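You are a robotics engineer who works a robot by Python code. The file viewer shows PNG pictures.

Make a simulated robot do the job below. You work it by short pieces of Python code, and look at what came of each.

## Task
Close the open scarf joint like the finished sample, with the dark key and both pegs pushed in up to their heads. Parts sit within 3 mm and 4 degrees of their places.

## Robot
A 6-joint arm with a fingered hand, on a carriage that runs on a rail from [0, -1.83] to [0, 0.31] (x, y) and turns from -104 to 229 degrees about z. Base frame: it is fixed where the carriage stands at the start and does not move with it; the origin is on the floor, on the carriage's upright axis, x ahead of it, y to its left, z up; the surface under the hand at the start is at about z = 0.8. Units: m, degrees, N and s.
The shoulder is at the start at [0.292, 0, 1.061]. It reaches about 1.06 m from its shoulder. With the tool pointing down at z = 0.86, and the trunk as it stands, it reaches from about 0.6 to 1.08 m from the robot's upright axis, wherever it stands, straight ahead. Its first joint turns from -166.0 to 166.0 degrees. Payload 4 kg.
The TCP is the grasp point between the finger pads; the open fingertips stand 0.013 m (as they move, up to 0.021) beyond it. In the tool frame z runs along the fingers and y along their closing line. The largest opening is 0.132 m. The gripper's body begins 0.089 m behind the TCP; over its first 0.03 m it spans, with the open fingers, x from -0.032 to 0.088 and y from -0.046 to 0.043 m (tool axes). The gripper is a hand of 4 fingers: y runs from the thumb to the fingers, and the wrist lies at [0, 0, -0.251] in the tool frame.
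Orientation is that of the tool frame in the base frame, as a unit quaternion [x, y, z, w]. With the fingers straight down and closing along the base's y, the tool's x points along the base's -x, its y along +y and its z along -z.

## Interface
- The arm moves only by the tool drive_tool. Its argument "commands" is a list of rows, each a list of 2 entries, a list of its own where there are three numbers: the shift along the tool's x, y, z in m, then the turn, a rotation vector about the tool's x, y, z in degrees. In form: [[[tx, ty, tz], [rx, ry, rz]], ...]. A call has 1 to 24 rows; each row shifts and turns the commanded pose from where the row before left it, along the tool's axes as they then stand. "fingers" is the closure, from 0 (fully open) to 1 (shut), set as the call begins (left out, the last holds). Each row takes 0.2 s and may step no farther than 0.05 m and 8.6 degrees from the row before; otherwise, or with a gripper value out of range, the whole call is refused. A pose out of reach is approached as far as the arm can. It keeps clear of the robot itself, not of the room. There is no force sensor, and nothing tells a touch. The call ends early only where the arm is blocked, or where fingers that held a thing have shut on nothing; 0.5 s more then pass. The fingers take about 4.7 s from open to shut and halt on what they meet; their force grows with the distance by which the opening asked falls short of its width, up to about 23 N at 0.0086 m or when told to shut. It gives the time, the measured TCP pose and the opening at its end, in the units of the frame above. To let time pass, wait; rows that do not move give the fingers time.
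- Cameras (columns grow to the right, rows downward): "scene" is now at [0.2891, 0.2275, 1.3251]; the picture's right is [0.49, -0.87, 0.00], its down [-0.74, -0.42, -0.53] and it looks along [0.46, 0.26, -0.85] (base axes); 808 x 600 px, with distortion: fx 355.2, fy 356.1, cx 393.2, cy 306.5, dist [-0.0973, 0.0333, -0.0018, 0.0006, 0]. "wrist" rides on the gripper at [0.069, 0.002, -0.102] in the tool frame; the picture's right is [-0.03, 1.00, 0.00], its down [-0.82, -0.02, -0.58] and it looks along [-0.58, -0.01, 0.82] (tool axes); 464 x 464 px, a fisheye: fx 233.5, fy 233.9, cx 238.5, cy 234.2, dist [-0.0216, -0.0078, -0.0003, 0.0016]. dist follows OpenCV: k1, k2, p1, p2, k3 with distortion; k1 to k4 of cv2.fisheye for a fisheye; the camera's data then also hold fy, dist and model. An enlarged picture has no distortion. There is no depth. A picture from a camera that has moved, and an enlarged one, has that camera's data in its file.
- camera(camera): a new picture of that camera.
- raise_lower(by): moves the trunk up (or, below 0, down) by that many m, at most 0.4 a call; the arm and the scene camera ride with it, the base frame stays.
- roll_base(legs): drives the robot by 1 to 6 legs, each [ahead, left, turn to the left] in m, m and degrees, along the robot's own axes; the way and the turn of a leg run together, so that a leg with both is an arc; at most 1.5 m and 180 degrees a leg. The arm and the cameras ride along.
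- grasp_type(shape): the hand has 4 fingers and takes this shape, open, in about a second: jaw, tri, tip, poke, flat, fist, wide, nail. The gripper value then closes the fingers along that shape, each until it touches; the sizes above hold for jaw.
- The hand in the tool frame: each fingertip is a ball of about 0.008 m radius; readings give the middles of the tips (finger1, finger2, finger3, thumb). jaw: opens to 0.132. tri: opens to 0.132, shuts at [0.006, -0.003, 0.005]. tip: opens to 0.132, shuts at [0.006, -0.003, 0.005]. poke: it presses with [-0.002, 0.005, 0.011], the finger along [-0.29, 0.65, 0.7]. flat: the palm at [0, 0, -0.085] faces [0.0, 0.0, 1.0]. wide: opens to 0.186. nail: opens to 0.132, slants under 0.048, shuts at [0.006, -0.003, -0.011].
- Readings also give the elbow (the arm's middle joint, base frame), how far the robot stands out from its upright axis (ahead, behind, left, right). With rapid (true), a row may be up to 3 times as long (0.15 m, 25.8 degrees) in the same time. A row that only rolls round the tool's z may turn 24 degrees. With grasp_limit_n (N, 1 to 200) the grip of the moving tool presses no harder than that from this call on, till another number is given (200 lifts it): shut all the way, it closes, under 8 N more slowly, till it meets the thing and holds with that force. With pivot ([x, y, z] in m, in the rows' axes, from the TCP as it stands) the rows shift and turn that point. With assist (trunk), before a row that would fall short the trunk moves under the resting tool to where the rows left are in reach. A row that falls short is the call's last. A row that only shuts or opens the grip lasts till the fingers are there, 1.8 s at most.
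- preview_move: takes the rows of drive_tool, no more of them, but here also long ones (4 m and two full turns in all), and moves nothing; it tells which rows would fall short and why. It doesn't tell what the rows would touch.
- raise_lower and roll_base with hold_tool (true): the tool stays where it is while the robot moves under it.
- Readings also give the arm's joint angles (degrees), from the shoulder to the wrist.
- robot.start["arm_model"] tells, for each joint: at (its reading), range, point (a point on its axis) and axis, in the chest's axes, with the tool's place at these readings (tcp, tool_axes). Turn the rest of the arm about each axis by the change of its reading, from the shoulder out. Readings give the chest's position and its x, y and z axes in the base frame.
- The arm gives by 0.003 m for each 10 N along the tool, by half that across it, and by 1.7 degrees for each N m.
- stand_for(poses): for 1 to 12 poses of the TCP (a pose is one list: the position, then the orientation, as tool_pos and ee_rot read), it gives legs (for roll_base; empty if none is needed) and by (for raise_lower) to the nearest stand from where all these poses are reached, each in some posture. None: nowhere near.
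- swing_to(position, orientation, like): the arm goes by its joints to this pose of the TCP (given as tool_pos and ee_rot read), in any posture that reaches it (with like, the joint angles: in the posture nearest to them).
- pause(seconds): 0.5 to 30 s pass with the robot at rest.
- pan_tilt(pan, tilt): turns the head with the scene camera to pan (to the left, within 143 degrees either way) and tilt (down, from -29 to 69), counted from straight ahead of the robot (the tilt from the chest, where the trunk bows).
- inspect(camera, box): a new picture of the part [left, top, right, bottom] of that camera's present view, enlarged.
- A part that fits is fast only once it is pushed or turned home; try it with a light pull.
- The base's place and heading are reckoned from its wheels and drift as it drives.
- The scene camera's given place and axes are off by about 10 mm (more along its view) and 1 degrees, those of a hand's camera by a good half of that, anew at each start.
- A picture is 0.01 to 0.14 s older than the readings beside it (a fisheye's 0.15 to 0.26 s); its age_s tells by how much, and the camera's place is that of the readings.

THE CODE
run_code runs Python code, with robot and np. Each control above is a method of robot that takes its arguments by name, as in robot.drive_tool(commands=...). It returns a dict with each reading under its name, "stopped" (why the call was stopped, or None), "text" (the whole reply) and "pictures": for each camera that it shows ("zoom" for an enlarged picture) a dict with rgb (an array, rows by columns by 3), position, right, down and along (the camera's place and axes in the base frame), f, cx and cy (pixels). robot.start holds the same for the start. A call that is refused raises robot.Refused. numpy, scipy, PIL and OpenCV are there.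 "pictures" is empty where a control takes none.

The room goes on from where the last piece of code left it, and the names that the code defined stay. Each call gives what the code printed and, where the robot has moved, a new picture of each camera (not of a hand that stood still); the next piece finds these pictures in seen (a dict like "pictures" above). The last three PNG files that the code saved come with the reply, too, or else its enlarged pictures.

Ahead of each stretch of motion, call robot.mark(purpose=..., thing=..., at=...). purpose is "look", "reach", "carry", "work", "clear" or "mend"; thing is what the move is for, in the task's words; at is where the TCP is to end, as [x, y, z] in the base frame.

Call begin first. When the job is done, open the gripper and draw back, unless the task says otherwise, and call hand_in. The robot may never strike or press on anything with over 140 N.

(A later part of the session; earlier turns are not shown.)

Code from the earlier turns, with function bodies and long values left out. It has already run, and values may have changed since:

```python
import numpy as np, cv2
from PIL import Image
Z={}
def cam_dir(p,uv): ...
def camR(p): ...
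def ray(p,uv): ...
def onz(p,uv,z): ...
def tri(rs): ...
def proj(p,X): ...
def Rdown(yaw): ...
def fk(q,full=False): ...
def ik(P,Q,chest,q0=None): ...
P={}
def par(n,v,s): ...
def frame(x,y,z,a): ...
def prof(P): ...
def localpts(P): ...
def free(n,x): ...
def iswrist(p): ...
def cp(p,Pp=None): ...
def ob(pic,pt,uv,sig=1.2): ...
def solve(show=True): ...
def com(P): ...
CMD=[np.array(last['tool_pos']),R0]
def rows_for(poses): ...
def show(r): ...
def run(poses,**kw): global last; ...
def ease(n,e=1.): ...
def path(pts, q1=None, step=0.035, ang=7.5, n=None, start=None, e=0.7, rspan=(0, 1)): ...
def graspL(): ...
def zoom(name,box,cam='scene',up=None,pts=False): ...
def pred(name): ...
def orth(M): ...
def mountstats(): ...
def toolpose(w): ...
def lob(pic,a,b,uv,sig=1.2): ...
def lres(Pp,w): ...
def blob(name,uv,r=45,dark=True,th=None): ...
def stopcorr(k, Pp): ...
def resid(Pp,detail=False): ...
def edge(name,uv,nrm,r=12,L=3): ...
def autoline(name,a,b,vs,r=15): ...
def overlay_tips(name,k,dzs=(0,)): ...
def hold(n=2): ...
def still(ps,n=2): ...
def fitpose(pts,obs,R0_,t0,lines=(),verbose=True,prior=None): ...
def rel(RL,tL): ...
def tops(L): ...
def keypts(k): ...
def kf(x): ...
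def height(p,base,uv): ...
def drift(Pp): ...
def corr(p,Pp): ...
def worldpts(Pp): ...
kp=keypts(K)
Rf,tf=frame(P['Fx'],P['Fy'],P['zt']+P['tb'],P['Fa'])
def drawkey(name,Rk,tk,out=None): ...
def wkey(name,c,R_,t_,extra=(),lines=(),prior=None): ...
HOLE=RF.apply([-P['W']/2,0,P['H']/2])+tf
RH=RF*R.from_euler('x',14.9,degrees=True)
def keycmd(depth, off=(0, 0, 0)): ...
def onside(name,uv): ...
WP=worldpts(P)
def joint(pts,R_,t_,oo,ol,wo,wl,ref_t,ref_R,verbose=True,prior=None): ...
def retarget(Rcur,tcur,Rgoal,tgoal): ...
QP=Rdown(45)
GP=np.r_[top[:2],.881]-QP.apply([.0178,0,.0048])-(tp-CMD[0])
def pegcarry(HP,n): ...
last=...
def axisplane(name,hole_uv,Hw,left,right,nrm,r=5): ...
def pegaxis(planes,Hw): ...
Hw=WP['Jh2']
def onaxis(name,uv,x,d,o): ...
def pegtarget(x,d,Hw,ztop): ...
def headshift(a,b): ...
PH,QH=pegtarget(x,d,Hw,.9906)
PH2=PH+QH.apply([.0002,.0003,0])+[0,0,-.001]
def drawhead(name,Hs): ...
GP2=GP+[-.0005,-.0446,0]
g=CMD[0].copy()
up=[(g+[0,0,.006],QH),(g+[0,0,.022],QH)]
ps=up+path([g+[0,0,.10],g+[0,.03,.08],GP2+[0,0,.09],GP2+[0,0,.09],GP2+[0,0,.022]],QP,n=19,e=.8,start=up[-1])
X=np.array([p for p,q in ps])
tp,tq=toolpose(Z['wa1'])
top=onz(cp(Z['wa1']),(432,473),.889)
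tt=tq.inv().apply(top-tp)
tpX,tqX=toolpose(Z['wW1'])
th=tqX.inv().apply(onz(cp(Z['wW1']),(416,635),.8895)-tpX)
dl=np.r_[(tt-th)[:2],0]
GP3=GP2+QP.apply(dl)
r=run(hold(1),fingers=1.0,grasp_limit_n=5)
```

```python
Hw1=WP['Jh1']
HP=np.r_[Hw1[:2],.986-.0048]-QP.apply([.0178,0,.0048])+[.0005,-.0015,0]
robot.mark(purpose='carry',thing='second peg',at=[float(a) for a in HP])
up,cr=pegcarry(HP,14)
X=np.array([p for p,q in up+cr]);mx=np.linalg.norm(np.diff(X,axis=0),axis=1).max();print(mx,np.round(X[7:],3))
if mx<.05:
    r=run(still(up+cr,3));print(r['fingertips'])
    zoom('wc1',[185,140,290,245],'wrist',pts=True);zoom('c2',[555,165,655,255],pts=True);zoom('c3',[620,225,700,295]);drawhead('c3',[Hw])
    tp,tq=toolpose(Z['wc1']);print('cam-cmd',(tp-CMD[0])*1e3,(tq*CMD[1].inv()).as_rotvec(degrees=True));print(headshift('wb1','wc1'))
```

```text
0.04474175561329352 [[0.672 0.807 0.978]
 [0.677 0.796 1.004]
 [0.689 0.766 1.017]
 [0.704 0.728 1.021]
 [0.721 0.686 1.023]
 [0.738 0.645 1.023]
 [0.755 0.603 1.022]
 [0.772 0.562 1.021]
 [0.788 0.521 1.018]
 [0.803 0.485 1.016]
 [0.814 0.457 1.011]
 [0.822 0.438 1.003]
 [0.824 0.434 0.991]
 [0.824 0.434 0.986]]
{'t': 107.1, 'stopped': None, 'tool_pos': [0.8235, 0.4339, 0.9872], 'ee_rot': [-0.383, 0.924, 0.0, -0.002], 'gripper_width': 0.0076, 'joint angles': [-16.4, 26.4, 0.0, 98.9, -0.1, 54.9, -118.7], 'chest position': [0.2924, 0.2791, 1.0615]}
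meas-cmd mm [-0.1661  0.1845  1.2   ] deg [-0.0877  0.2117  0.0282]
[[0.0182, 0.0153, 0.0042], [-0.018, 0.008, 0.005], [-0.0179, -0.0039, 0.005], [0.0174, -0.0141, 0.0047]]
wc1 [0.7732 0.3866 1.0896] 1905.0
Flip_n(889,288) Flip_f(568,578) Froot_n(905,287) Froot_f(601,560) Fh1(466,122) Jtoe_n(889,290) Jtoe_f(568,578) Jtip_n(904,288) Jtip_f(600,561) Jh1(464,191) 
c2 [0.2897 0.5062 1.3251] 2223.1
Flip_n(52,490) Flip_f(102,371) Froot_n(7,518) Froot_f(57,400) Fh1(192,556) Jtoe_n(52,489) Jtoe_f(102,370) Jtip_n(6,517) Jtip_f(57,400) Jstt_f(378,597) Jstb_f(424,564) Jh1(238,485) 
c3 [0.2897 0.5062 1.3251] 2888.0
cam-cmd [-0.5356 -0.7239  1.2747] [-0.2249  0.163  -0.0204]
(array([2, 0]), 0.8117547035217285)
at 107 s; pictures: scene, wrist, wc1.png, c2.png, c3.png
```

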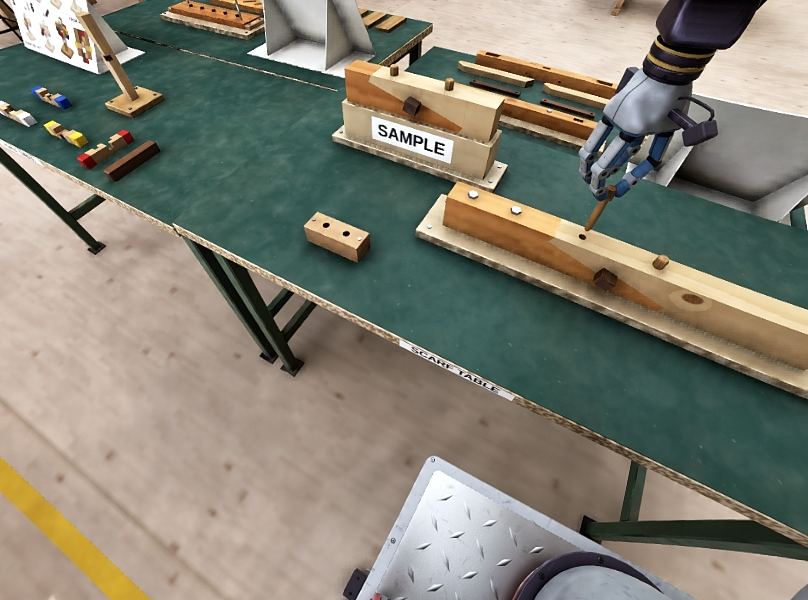

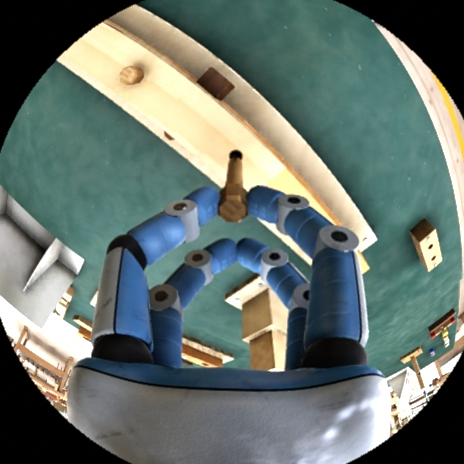

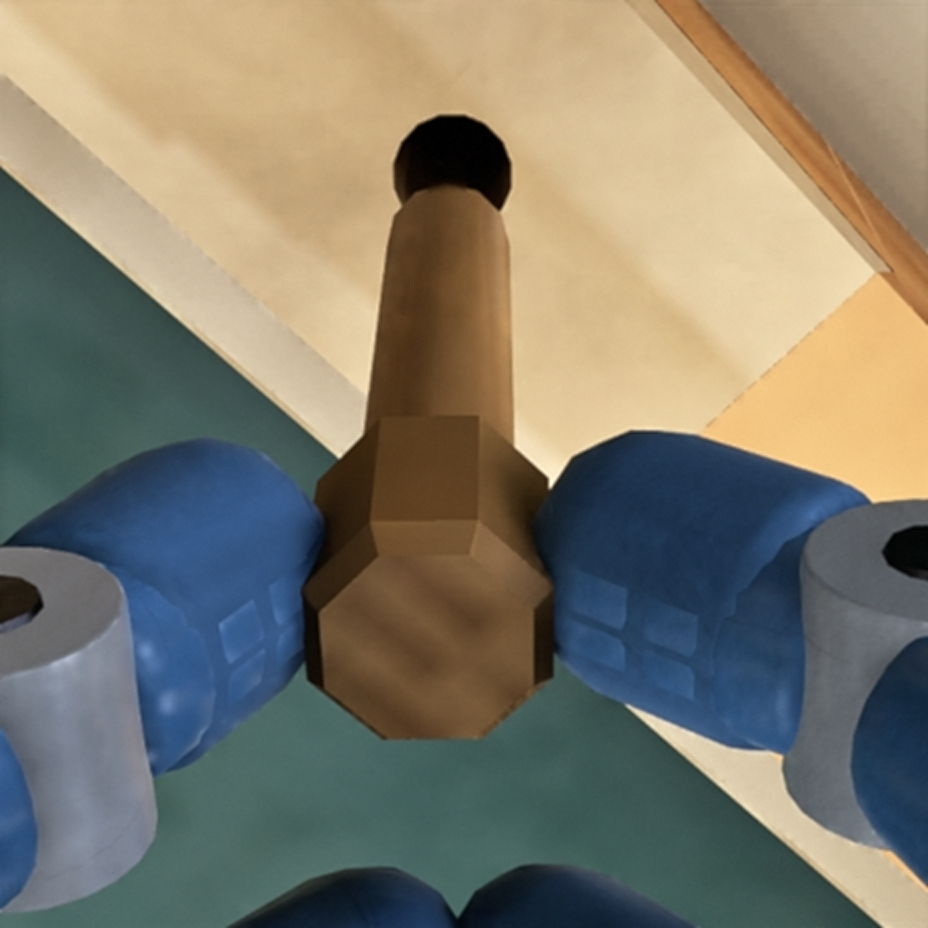

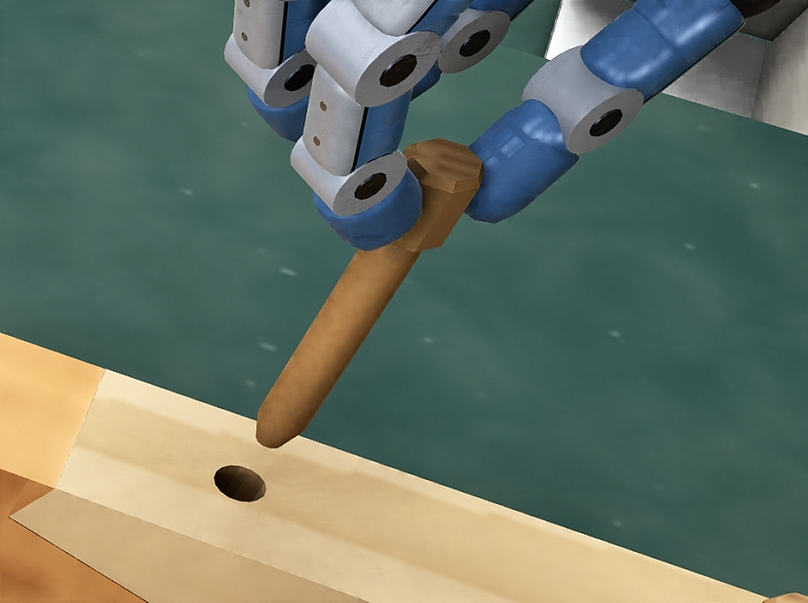

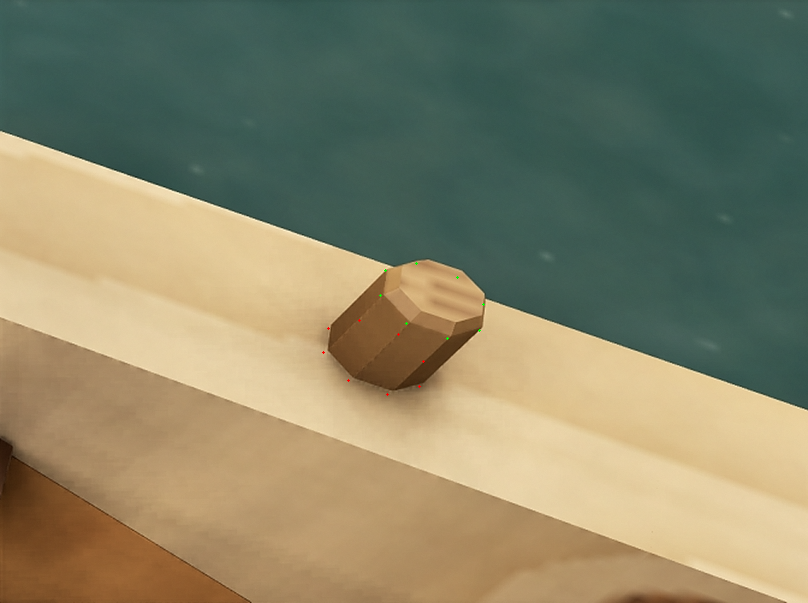

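```python
pl=[axisplane('wc1',(452.5,172),Hw1,[(387,250),(367,415)],[(510,255),(514,430)],[1,0]),axisplane('c2',blob('c2',(240,483),40)[0],Hw1,[(266,398),(353,257)],[(312,419),(414,264)],[1,.65])]
x,d=pegaxis(pl,Hw1)
tpp=onaxis('wc1',(428,647),x,d,pl[0][0])[0];print('top',tpp,'top by scene',onaxis('c2',(444,159),x,d,pl[1][0]),'tip',onaxis('c2',(271,438),x,d,pl[1][0]))
PH,QH=pegtarget(x,d,Hw1,tpp[2]);print(PH)
if np.linalg.norm(x-Hw1)<.003 and d[2]>np.cos(np.radians(2)) and abs(tpp[2]-.9905)<.002:
    robot.mark(purpose='work',thing='second peg',at=[float(a) for a in PH])
    p1=path([PH+[0,0,.074]],QH,n=2,e=.3);p2=path([PH+[0,0,.040]],n=6,e=.3,start=p1[-1])
    r=run(p1+p2);print(r['fingertips'])
    zoom('wd1',[185,140,290,245],'wrist');s,v=headshift('wc1','wd1');print(s,v)
    if np.abs(s).max()<7:
        r=run(still(path([PH+[0,0,-.0015]],n=8,e=.5),2));print(r['fingertips'])
        zoom('wd2',[185,140,290,245],'wrist');print(headshift('wc1','wd2'))
    zoom('d2',[545,190,635,270]);drawhead('d2',[Hw1])
```

```text
wc1 edge rms 0.11 wc1 edge rms 0.12 shift [0.5982 2.3166 0.    ]
c2 edge rms 0.09 c2 edge rms 0.08 shift [-0.9233  0.2178  0.    ]
axis offset at top of beam mm [-0.1258 -0.2002  0.    ] lean deg [0.7815 0.3932] dia [np.float64(11.85), np.float64(11.95)]
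top [0.8118 0.4231 0.991 ] top by scene (array([0.8119, 0.4234, 0.9906]), [0.0003, 0.0003]) tip (array([0.8107, 0.4224, 0.9071]), [0.0002, 0.0002])
[0.8225 0.4333 0.9043]
{'t': 109.1, 'stopped': None, 'tool_pos': [0.8222, 0.4353, 0.9454], 'ee_rot': [-0.382, 0.924, 0.0, 0.007], 'gripper_width': 0.0076, 'joint angles': [-16.4, 28.8, 0.0, 102.3, 0.2, 48.1, -118.9], 'chest position': [0.2924, 0.2791, 1.0615]}
meas-cmd mm [-0.2918  2.0385  1.0866] deg [-0.0857  0.0405 -0.0781]
[[0.0182, 0.0153, 0.0042], [-0.018, 0.008, 0.005], [-0.0179, -0.0039, 0.005], [0.0174, -0.0141, 0.0047]]
wd1 [0.7716 0.3863 1.0467] 1905.0
[0 1] 0.8317710161209106
{'t': 111.1, 'stopped': None, 'tool_pos': [0.8221, 0.4328, 0.9048], 'ee_rot': [-0.383, 0.924, 0.0, 0.006], 'gripper_width': 0.0076, 'joint angles': [-16.3, 32.1, 0.0, 103.9, 0.2, 43.2, -119.0], 'chest position': [0.2923, 0.2791, 1.0616]}
meas-cmd mm [-0.3918 -0.4615  1.9866] deg [-0.1304  0.1463  0.0278]
[[0.0182, 0.0153, 0.0042], [-0.018, 0.008, 0.005], [-0.0179, -0.0039, 0.005], [0.0176, -0.0135, 0.0045]]
wd2 [0.7711 0.3842 1.0063] 1905.0
(array([4, 5]), 0.9448445439338684)
d2 [0.2895 0.5062 1.3252] 2536.1
at 111 s; pictures: scene, wrist, wd1.png, wd2.png, d2.png
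```

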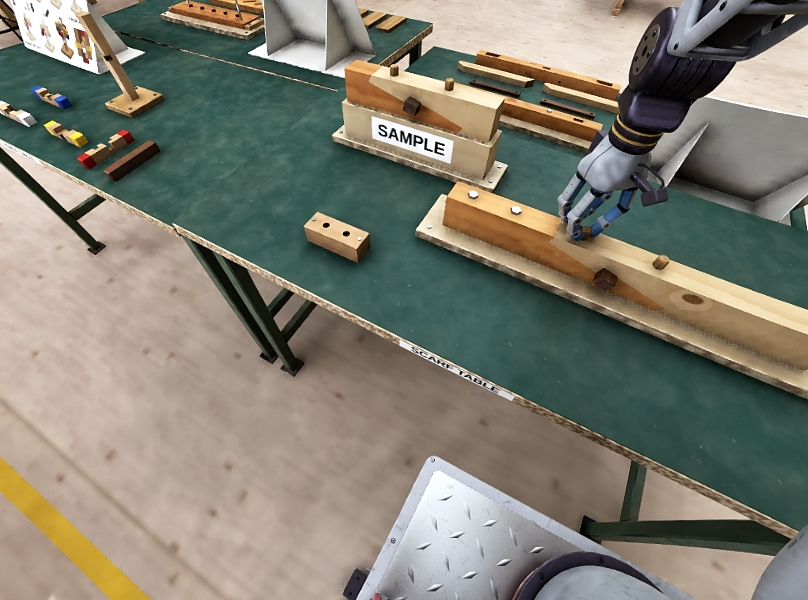

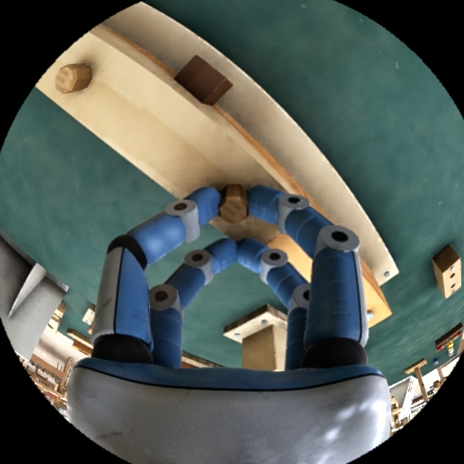

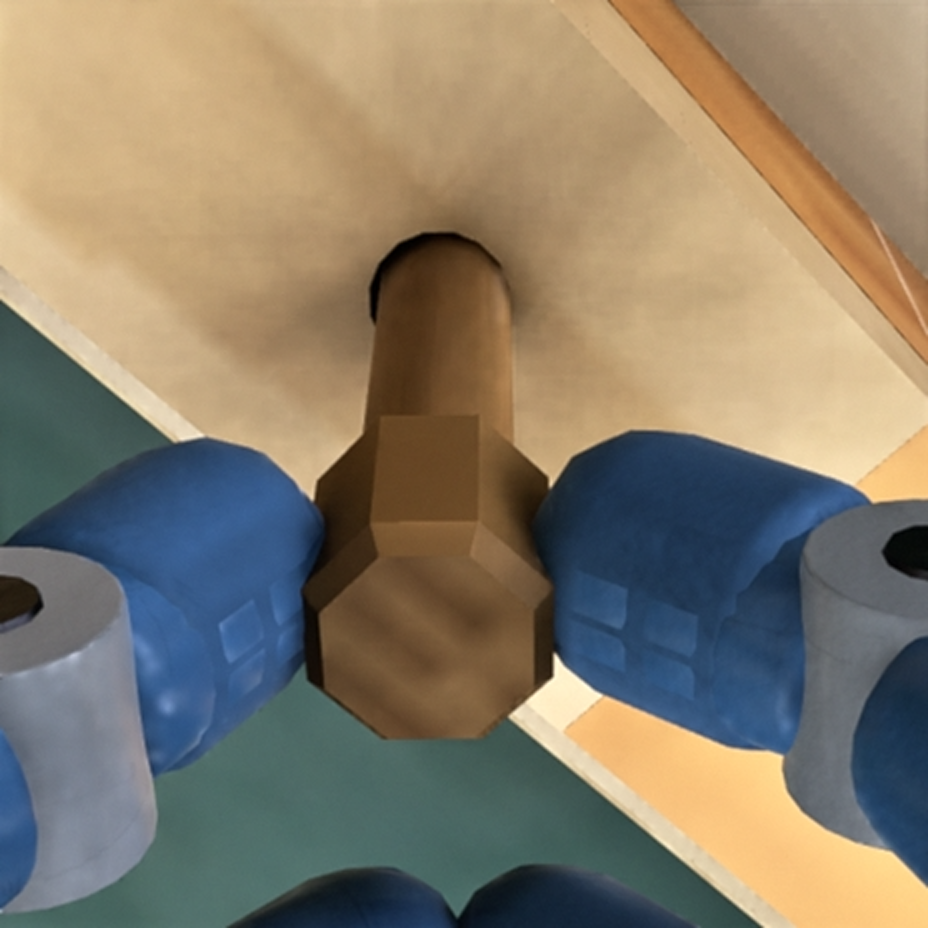

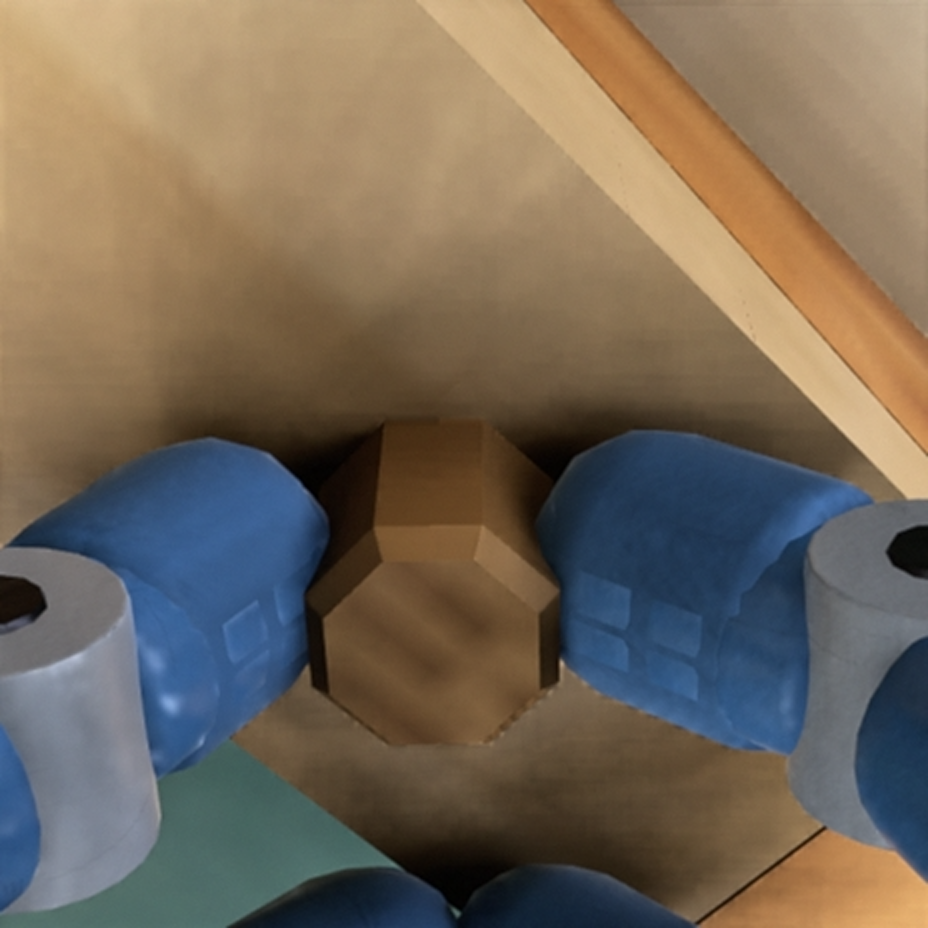

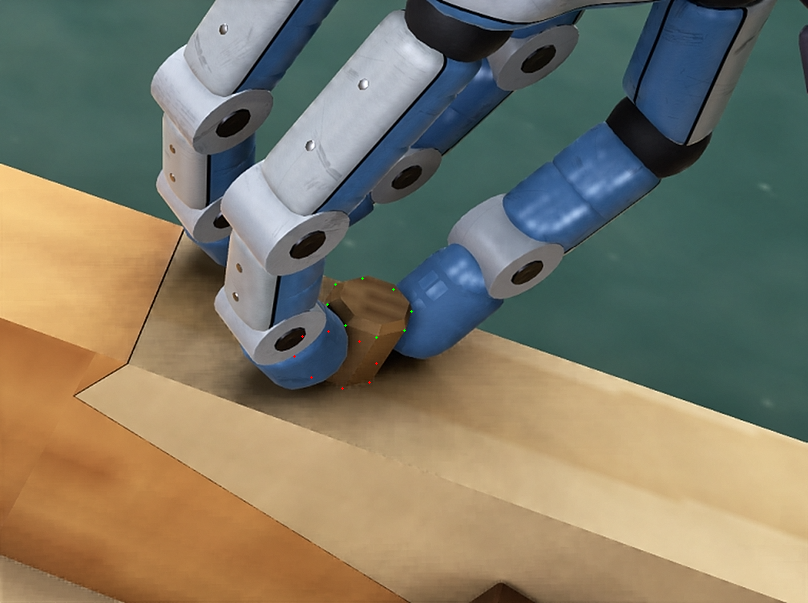

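```python
U=CMD[0]+[0,0,.12]
robot.mark(purpose='clear',thing='second peg',at=[float(a) for a in U])
r=run(hold(1),fingers=.76,grasp_limit_n=200)
r=run(still(path([U],QP,n=8,e=1),2),fingers=.3)
zoom('e1',[540,205,690,325]);zoom('e2',[545,200,625,270]);zoom('we1',[115,60,290,200],'wrist')
drawhead('e2',[Hw1])
print(last['gripper_width'])
```

```text
{'t': 112.9, 'stopped': None, 'tool_pos': [0.8219, 0.4331, 0.9046], 'ee_rot': [-0.382, 0.924, 0.002, 0.006], 'gripper_width': 0.0349, 'joint angles': [-16.3, 32.1, 0.0, 104.0, 0.3, 43.2, -119.1], 'chest position': [0.2923, 0.2791, 1.0616]}
meas-cmd mm [-0.5918 -0.1615  1.7866] deg [ 0.0822  0.2341 -0.0763]
{'t': 115.0, 'stopped': None, 'tool_pos': [0.8226, 0.4334, 1.0249], 'ee_rot': [-0.382, 0.924, -0.001, 0.0], 'gripper_width': 0.0924, 'joint angles': [-16.4, 23.9, 0.0, 96.7, -0.1, 59.3, -118.7], 'chest position': [0.2924, 0.2791, 1.0615]}
meas-cmd mm [0.1082 0.1385 2.0866] deg [-0.1059 -0.0439 -0.0776]
e1 [0.2896 0.5062 1.3251] 1687.2
e2 [0.2896 0.5062 1.3251] 2908.8
we1 [0.7725 0.3868 1.1247] 865.0
0.0924
at 115 s; pictures: scene, wrist, e1.png, we1.png, e2.png
```

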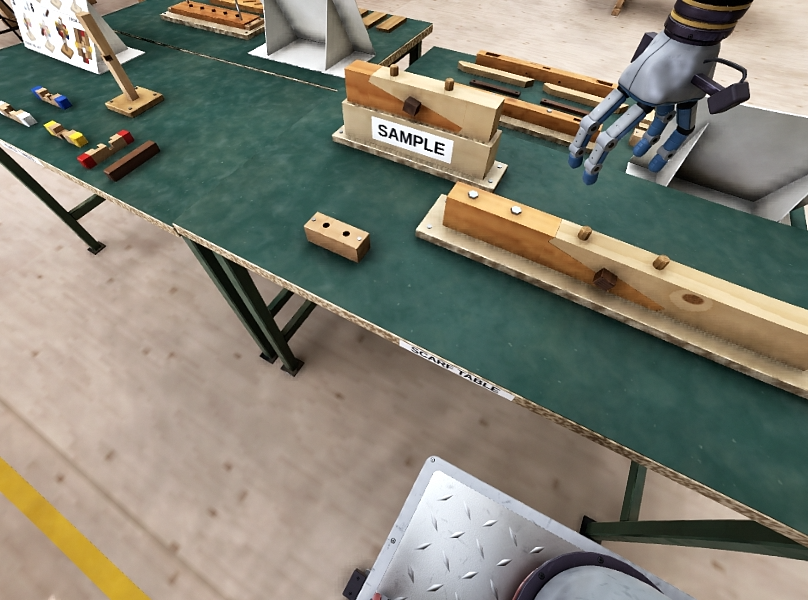

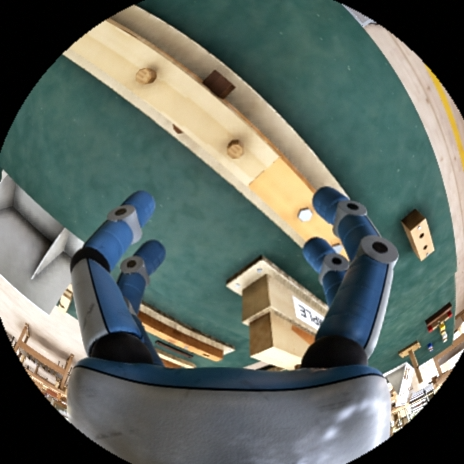

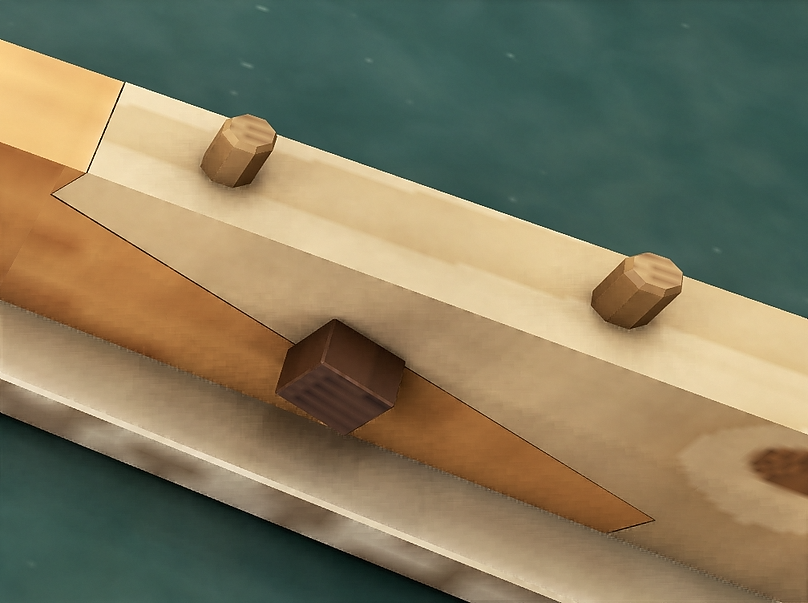

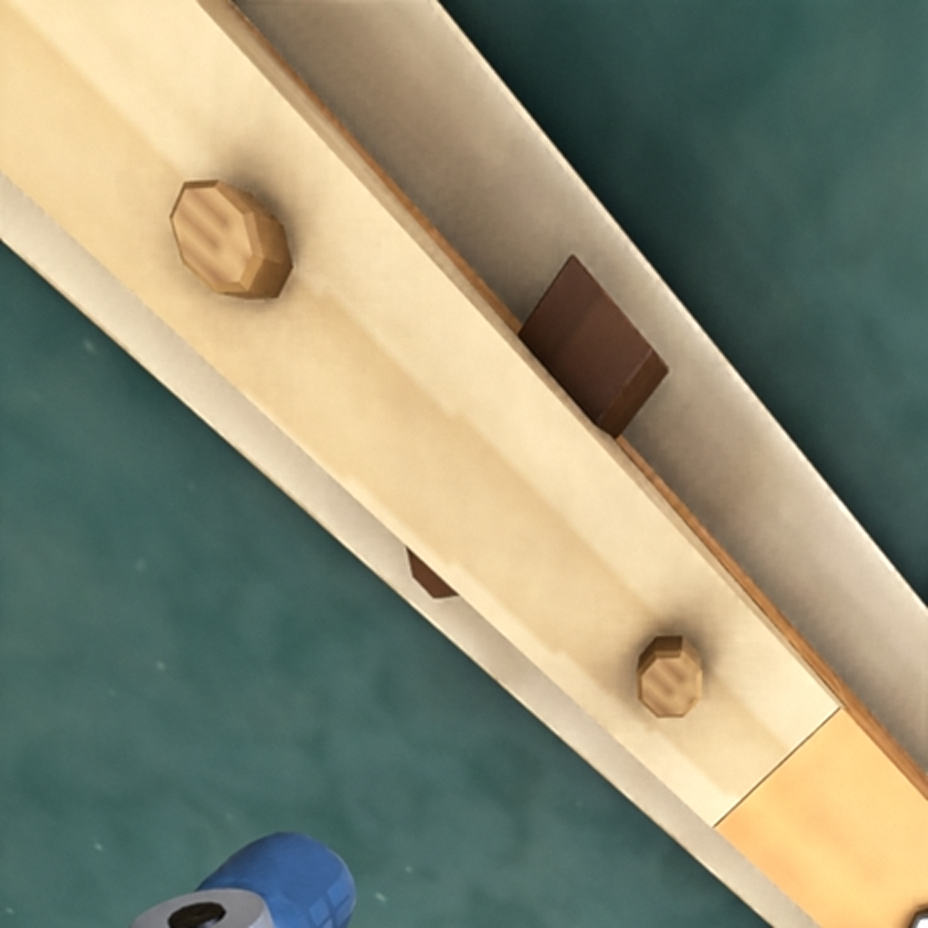

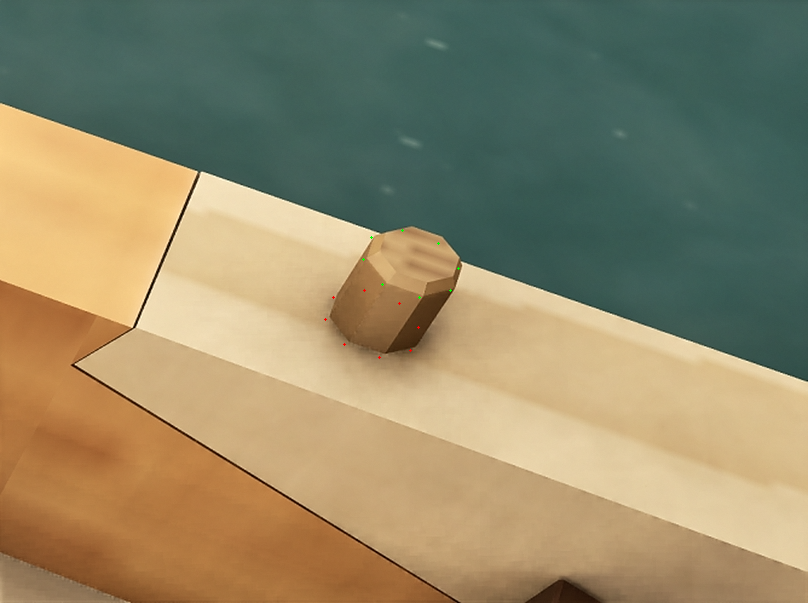

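```python
p=cp(Z['e2']);zt=tf[2]+P['H']
print('shoulder gap mm',(onz(p,(201,172),zt)-onz(p,(197,171),zt))*1e3)
for nm,s_uv,w_uv in[('near peg',(254,129),(670,686)),('far peg',(660,269),(211,236))]:
    X,e=tri([ray(cp(Z['e1']),s_uv),ray(cp(Z['we1']),w_uv)]);print(nm,'top above beam mm',round((X[2]-zt)*1e3,1),'(head 18.3)',e)
Rk,tk=fitpose(kp,[('e1','hflt',(334,319)),('e1','hfrt',(405,362)),('e1','hblt',(322,364)),('e1','hbrt',(393,407)),('e1','hblb',(275,393)),('e1','hbrb',(344,436)),('e1','hflb',(288,351))],RH,HOLE,prior=np.array([.02,.02,.02,.01,.0004,.0004]))
print('key',RH.inv().apply(tk-HOLE)*1e3,(RH.inv()*Rk).as_euler('ZYX',degrees=True))
```

```text
shoulder gap mm [ 0.1131 -0.7945  0.    ]
near peg top above beam mm 19.4 (head 18.3) [0.0008, 0.0008]
far peg top above beam mm 19.9 (head 18.3) [0.0001, 0.0001]
res [ 0.4 -0.2 -0.1 -0.2 -0.3 -0.6  0.5  0.2 -0.5  1.  -0.1  0.4 -0.4 -0.7 -0.  -0.   0.2 -0.1 -0.7  0.1] sd [0.0086 0.0113 0.0089 0.0005 0.0002 0.0004]
key [-0.5484 -0.2588  0.0947] [ 0.2479  0.0099 -0.0568]
at 115 s; pictures: none, as the robot has not moved
```

Request:
hand_in()

```text
Handed in.
```

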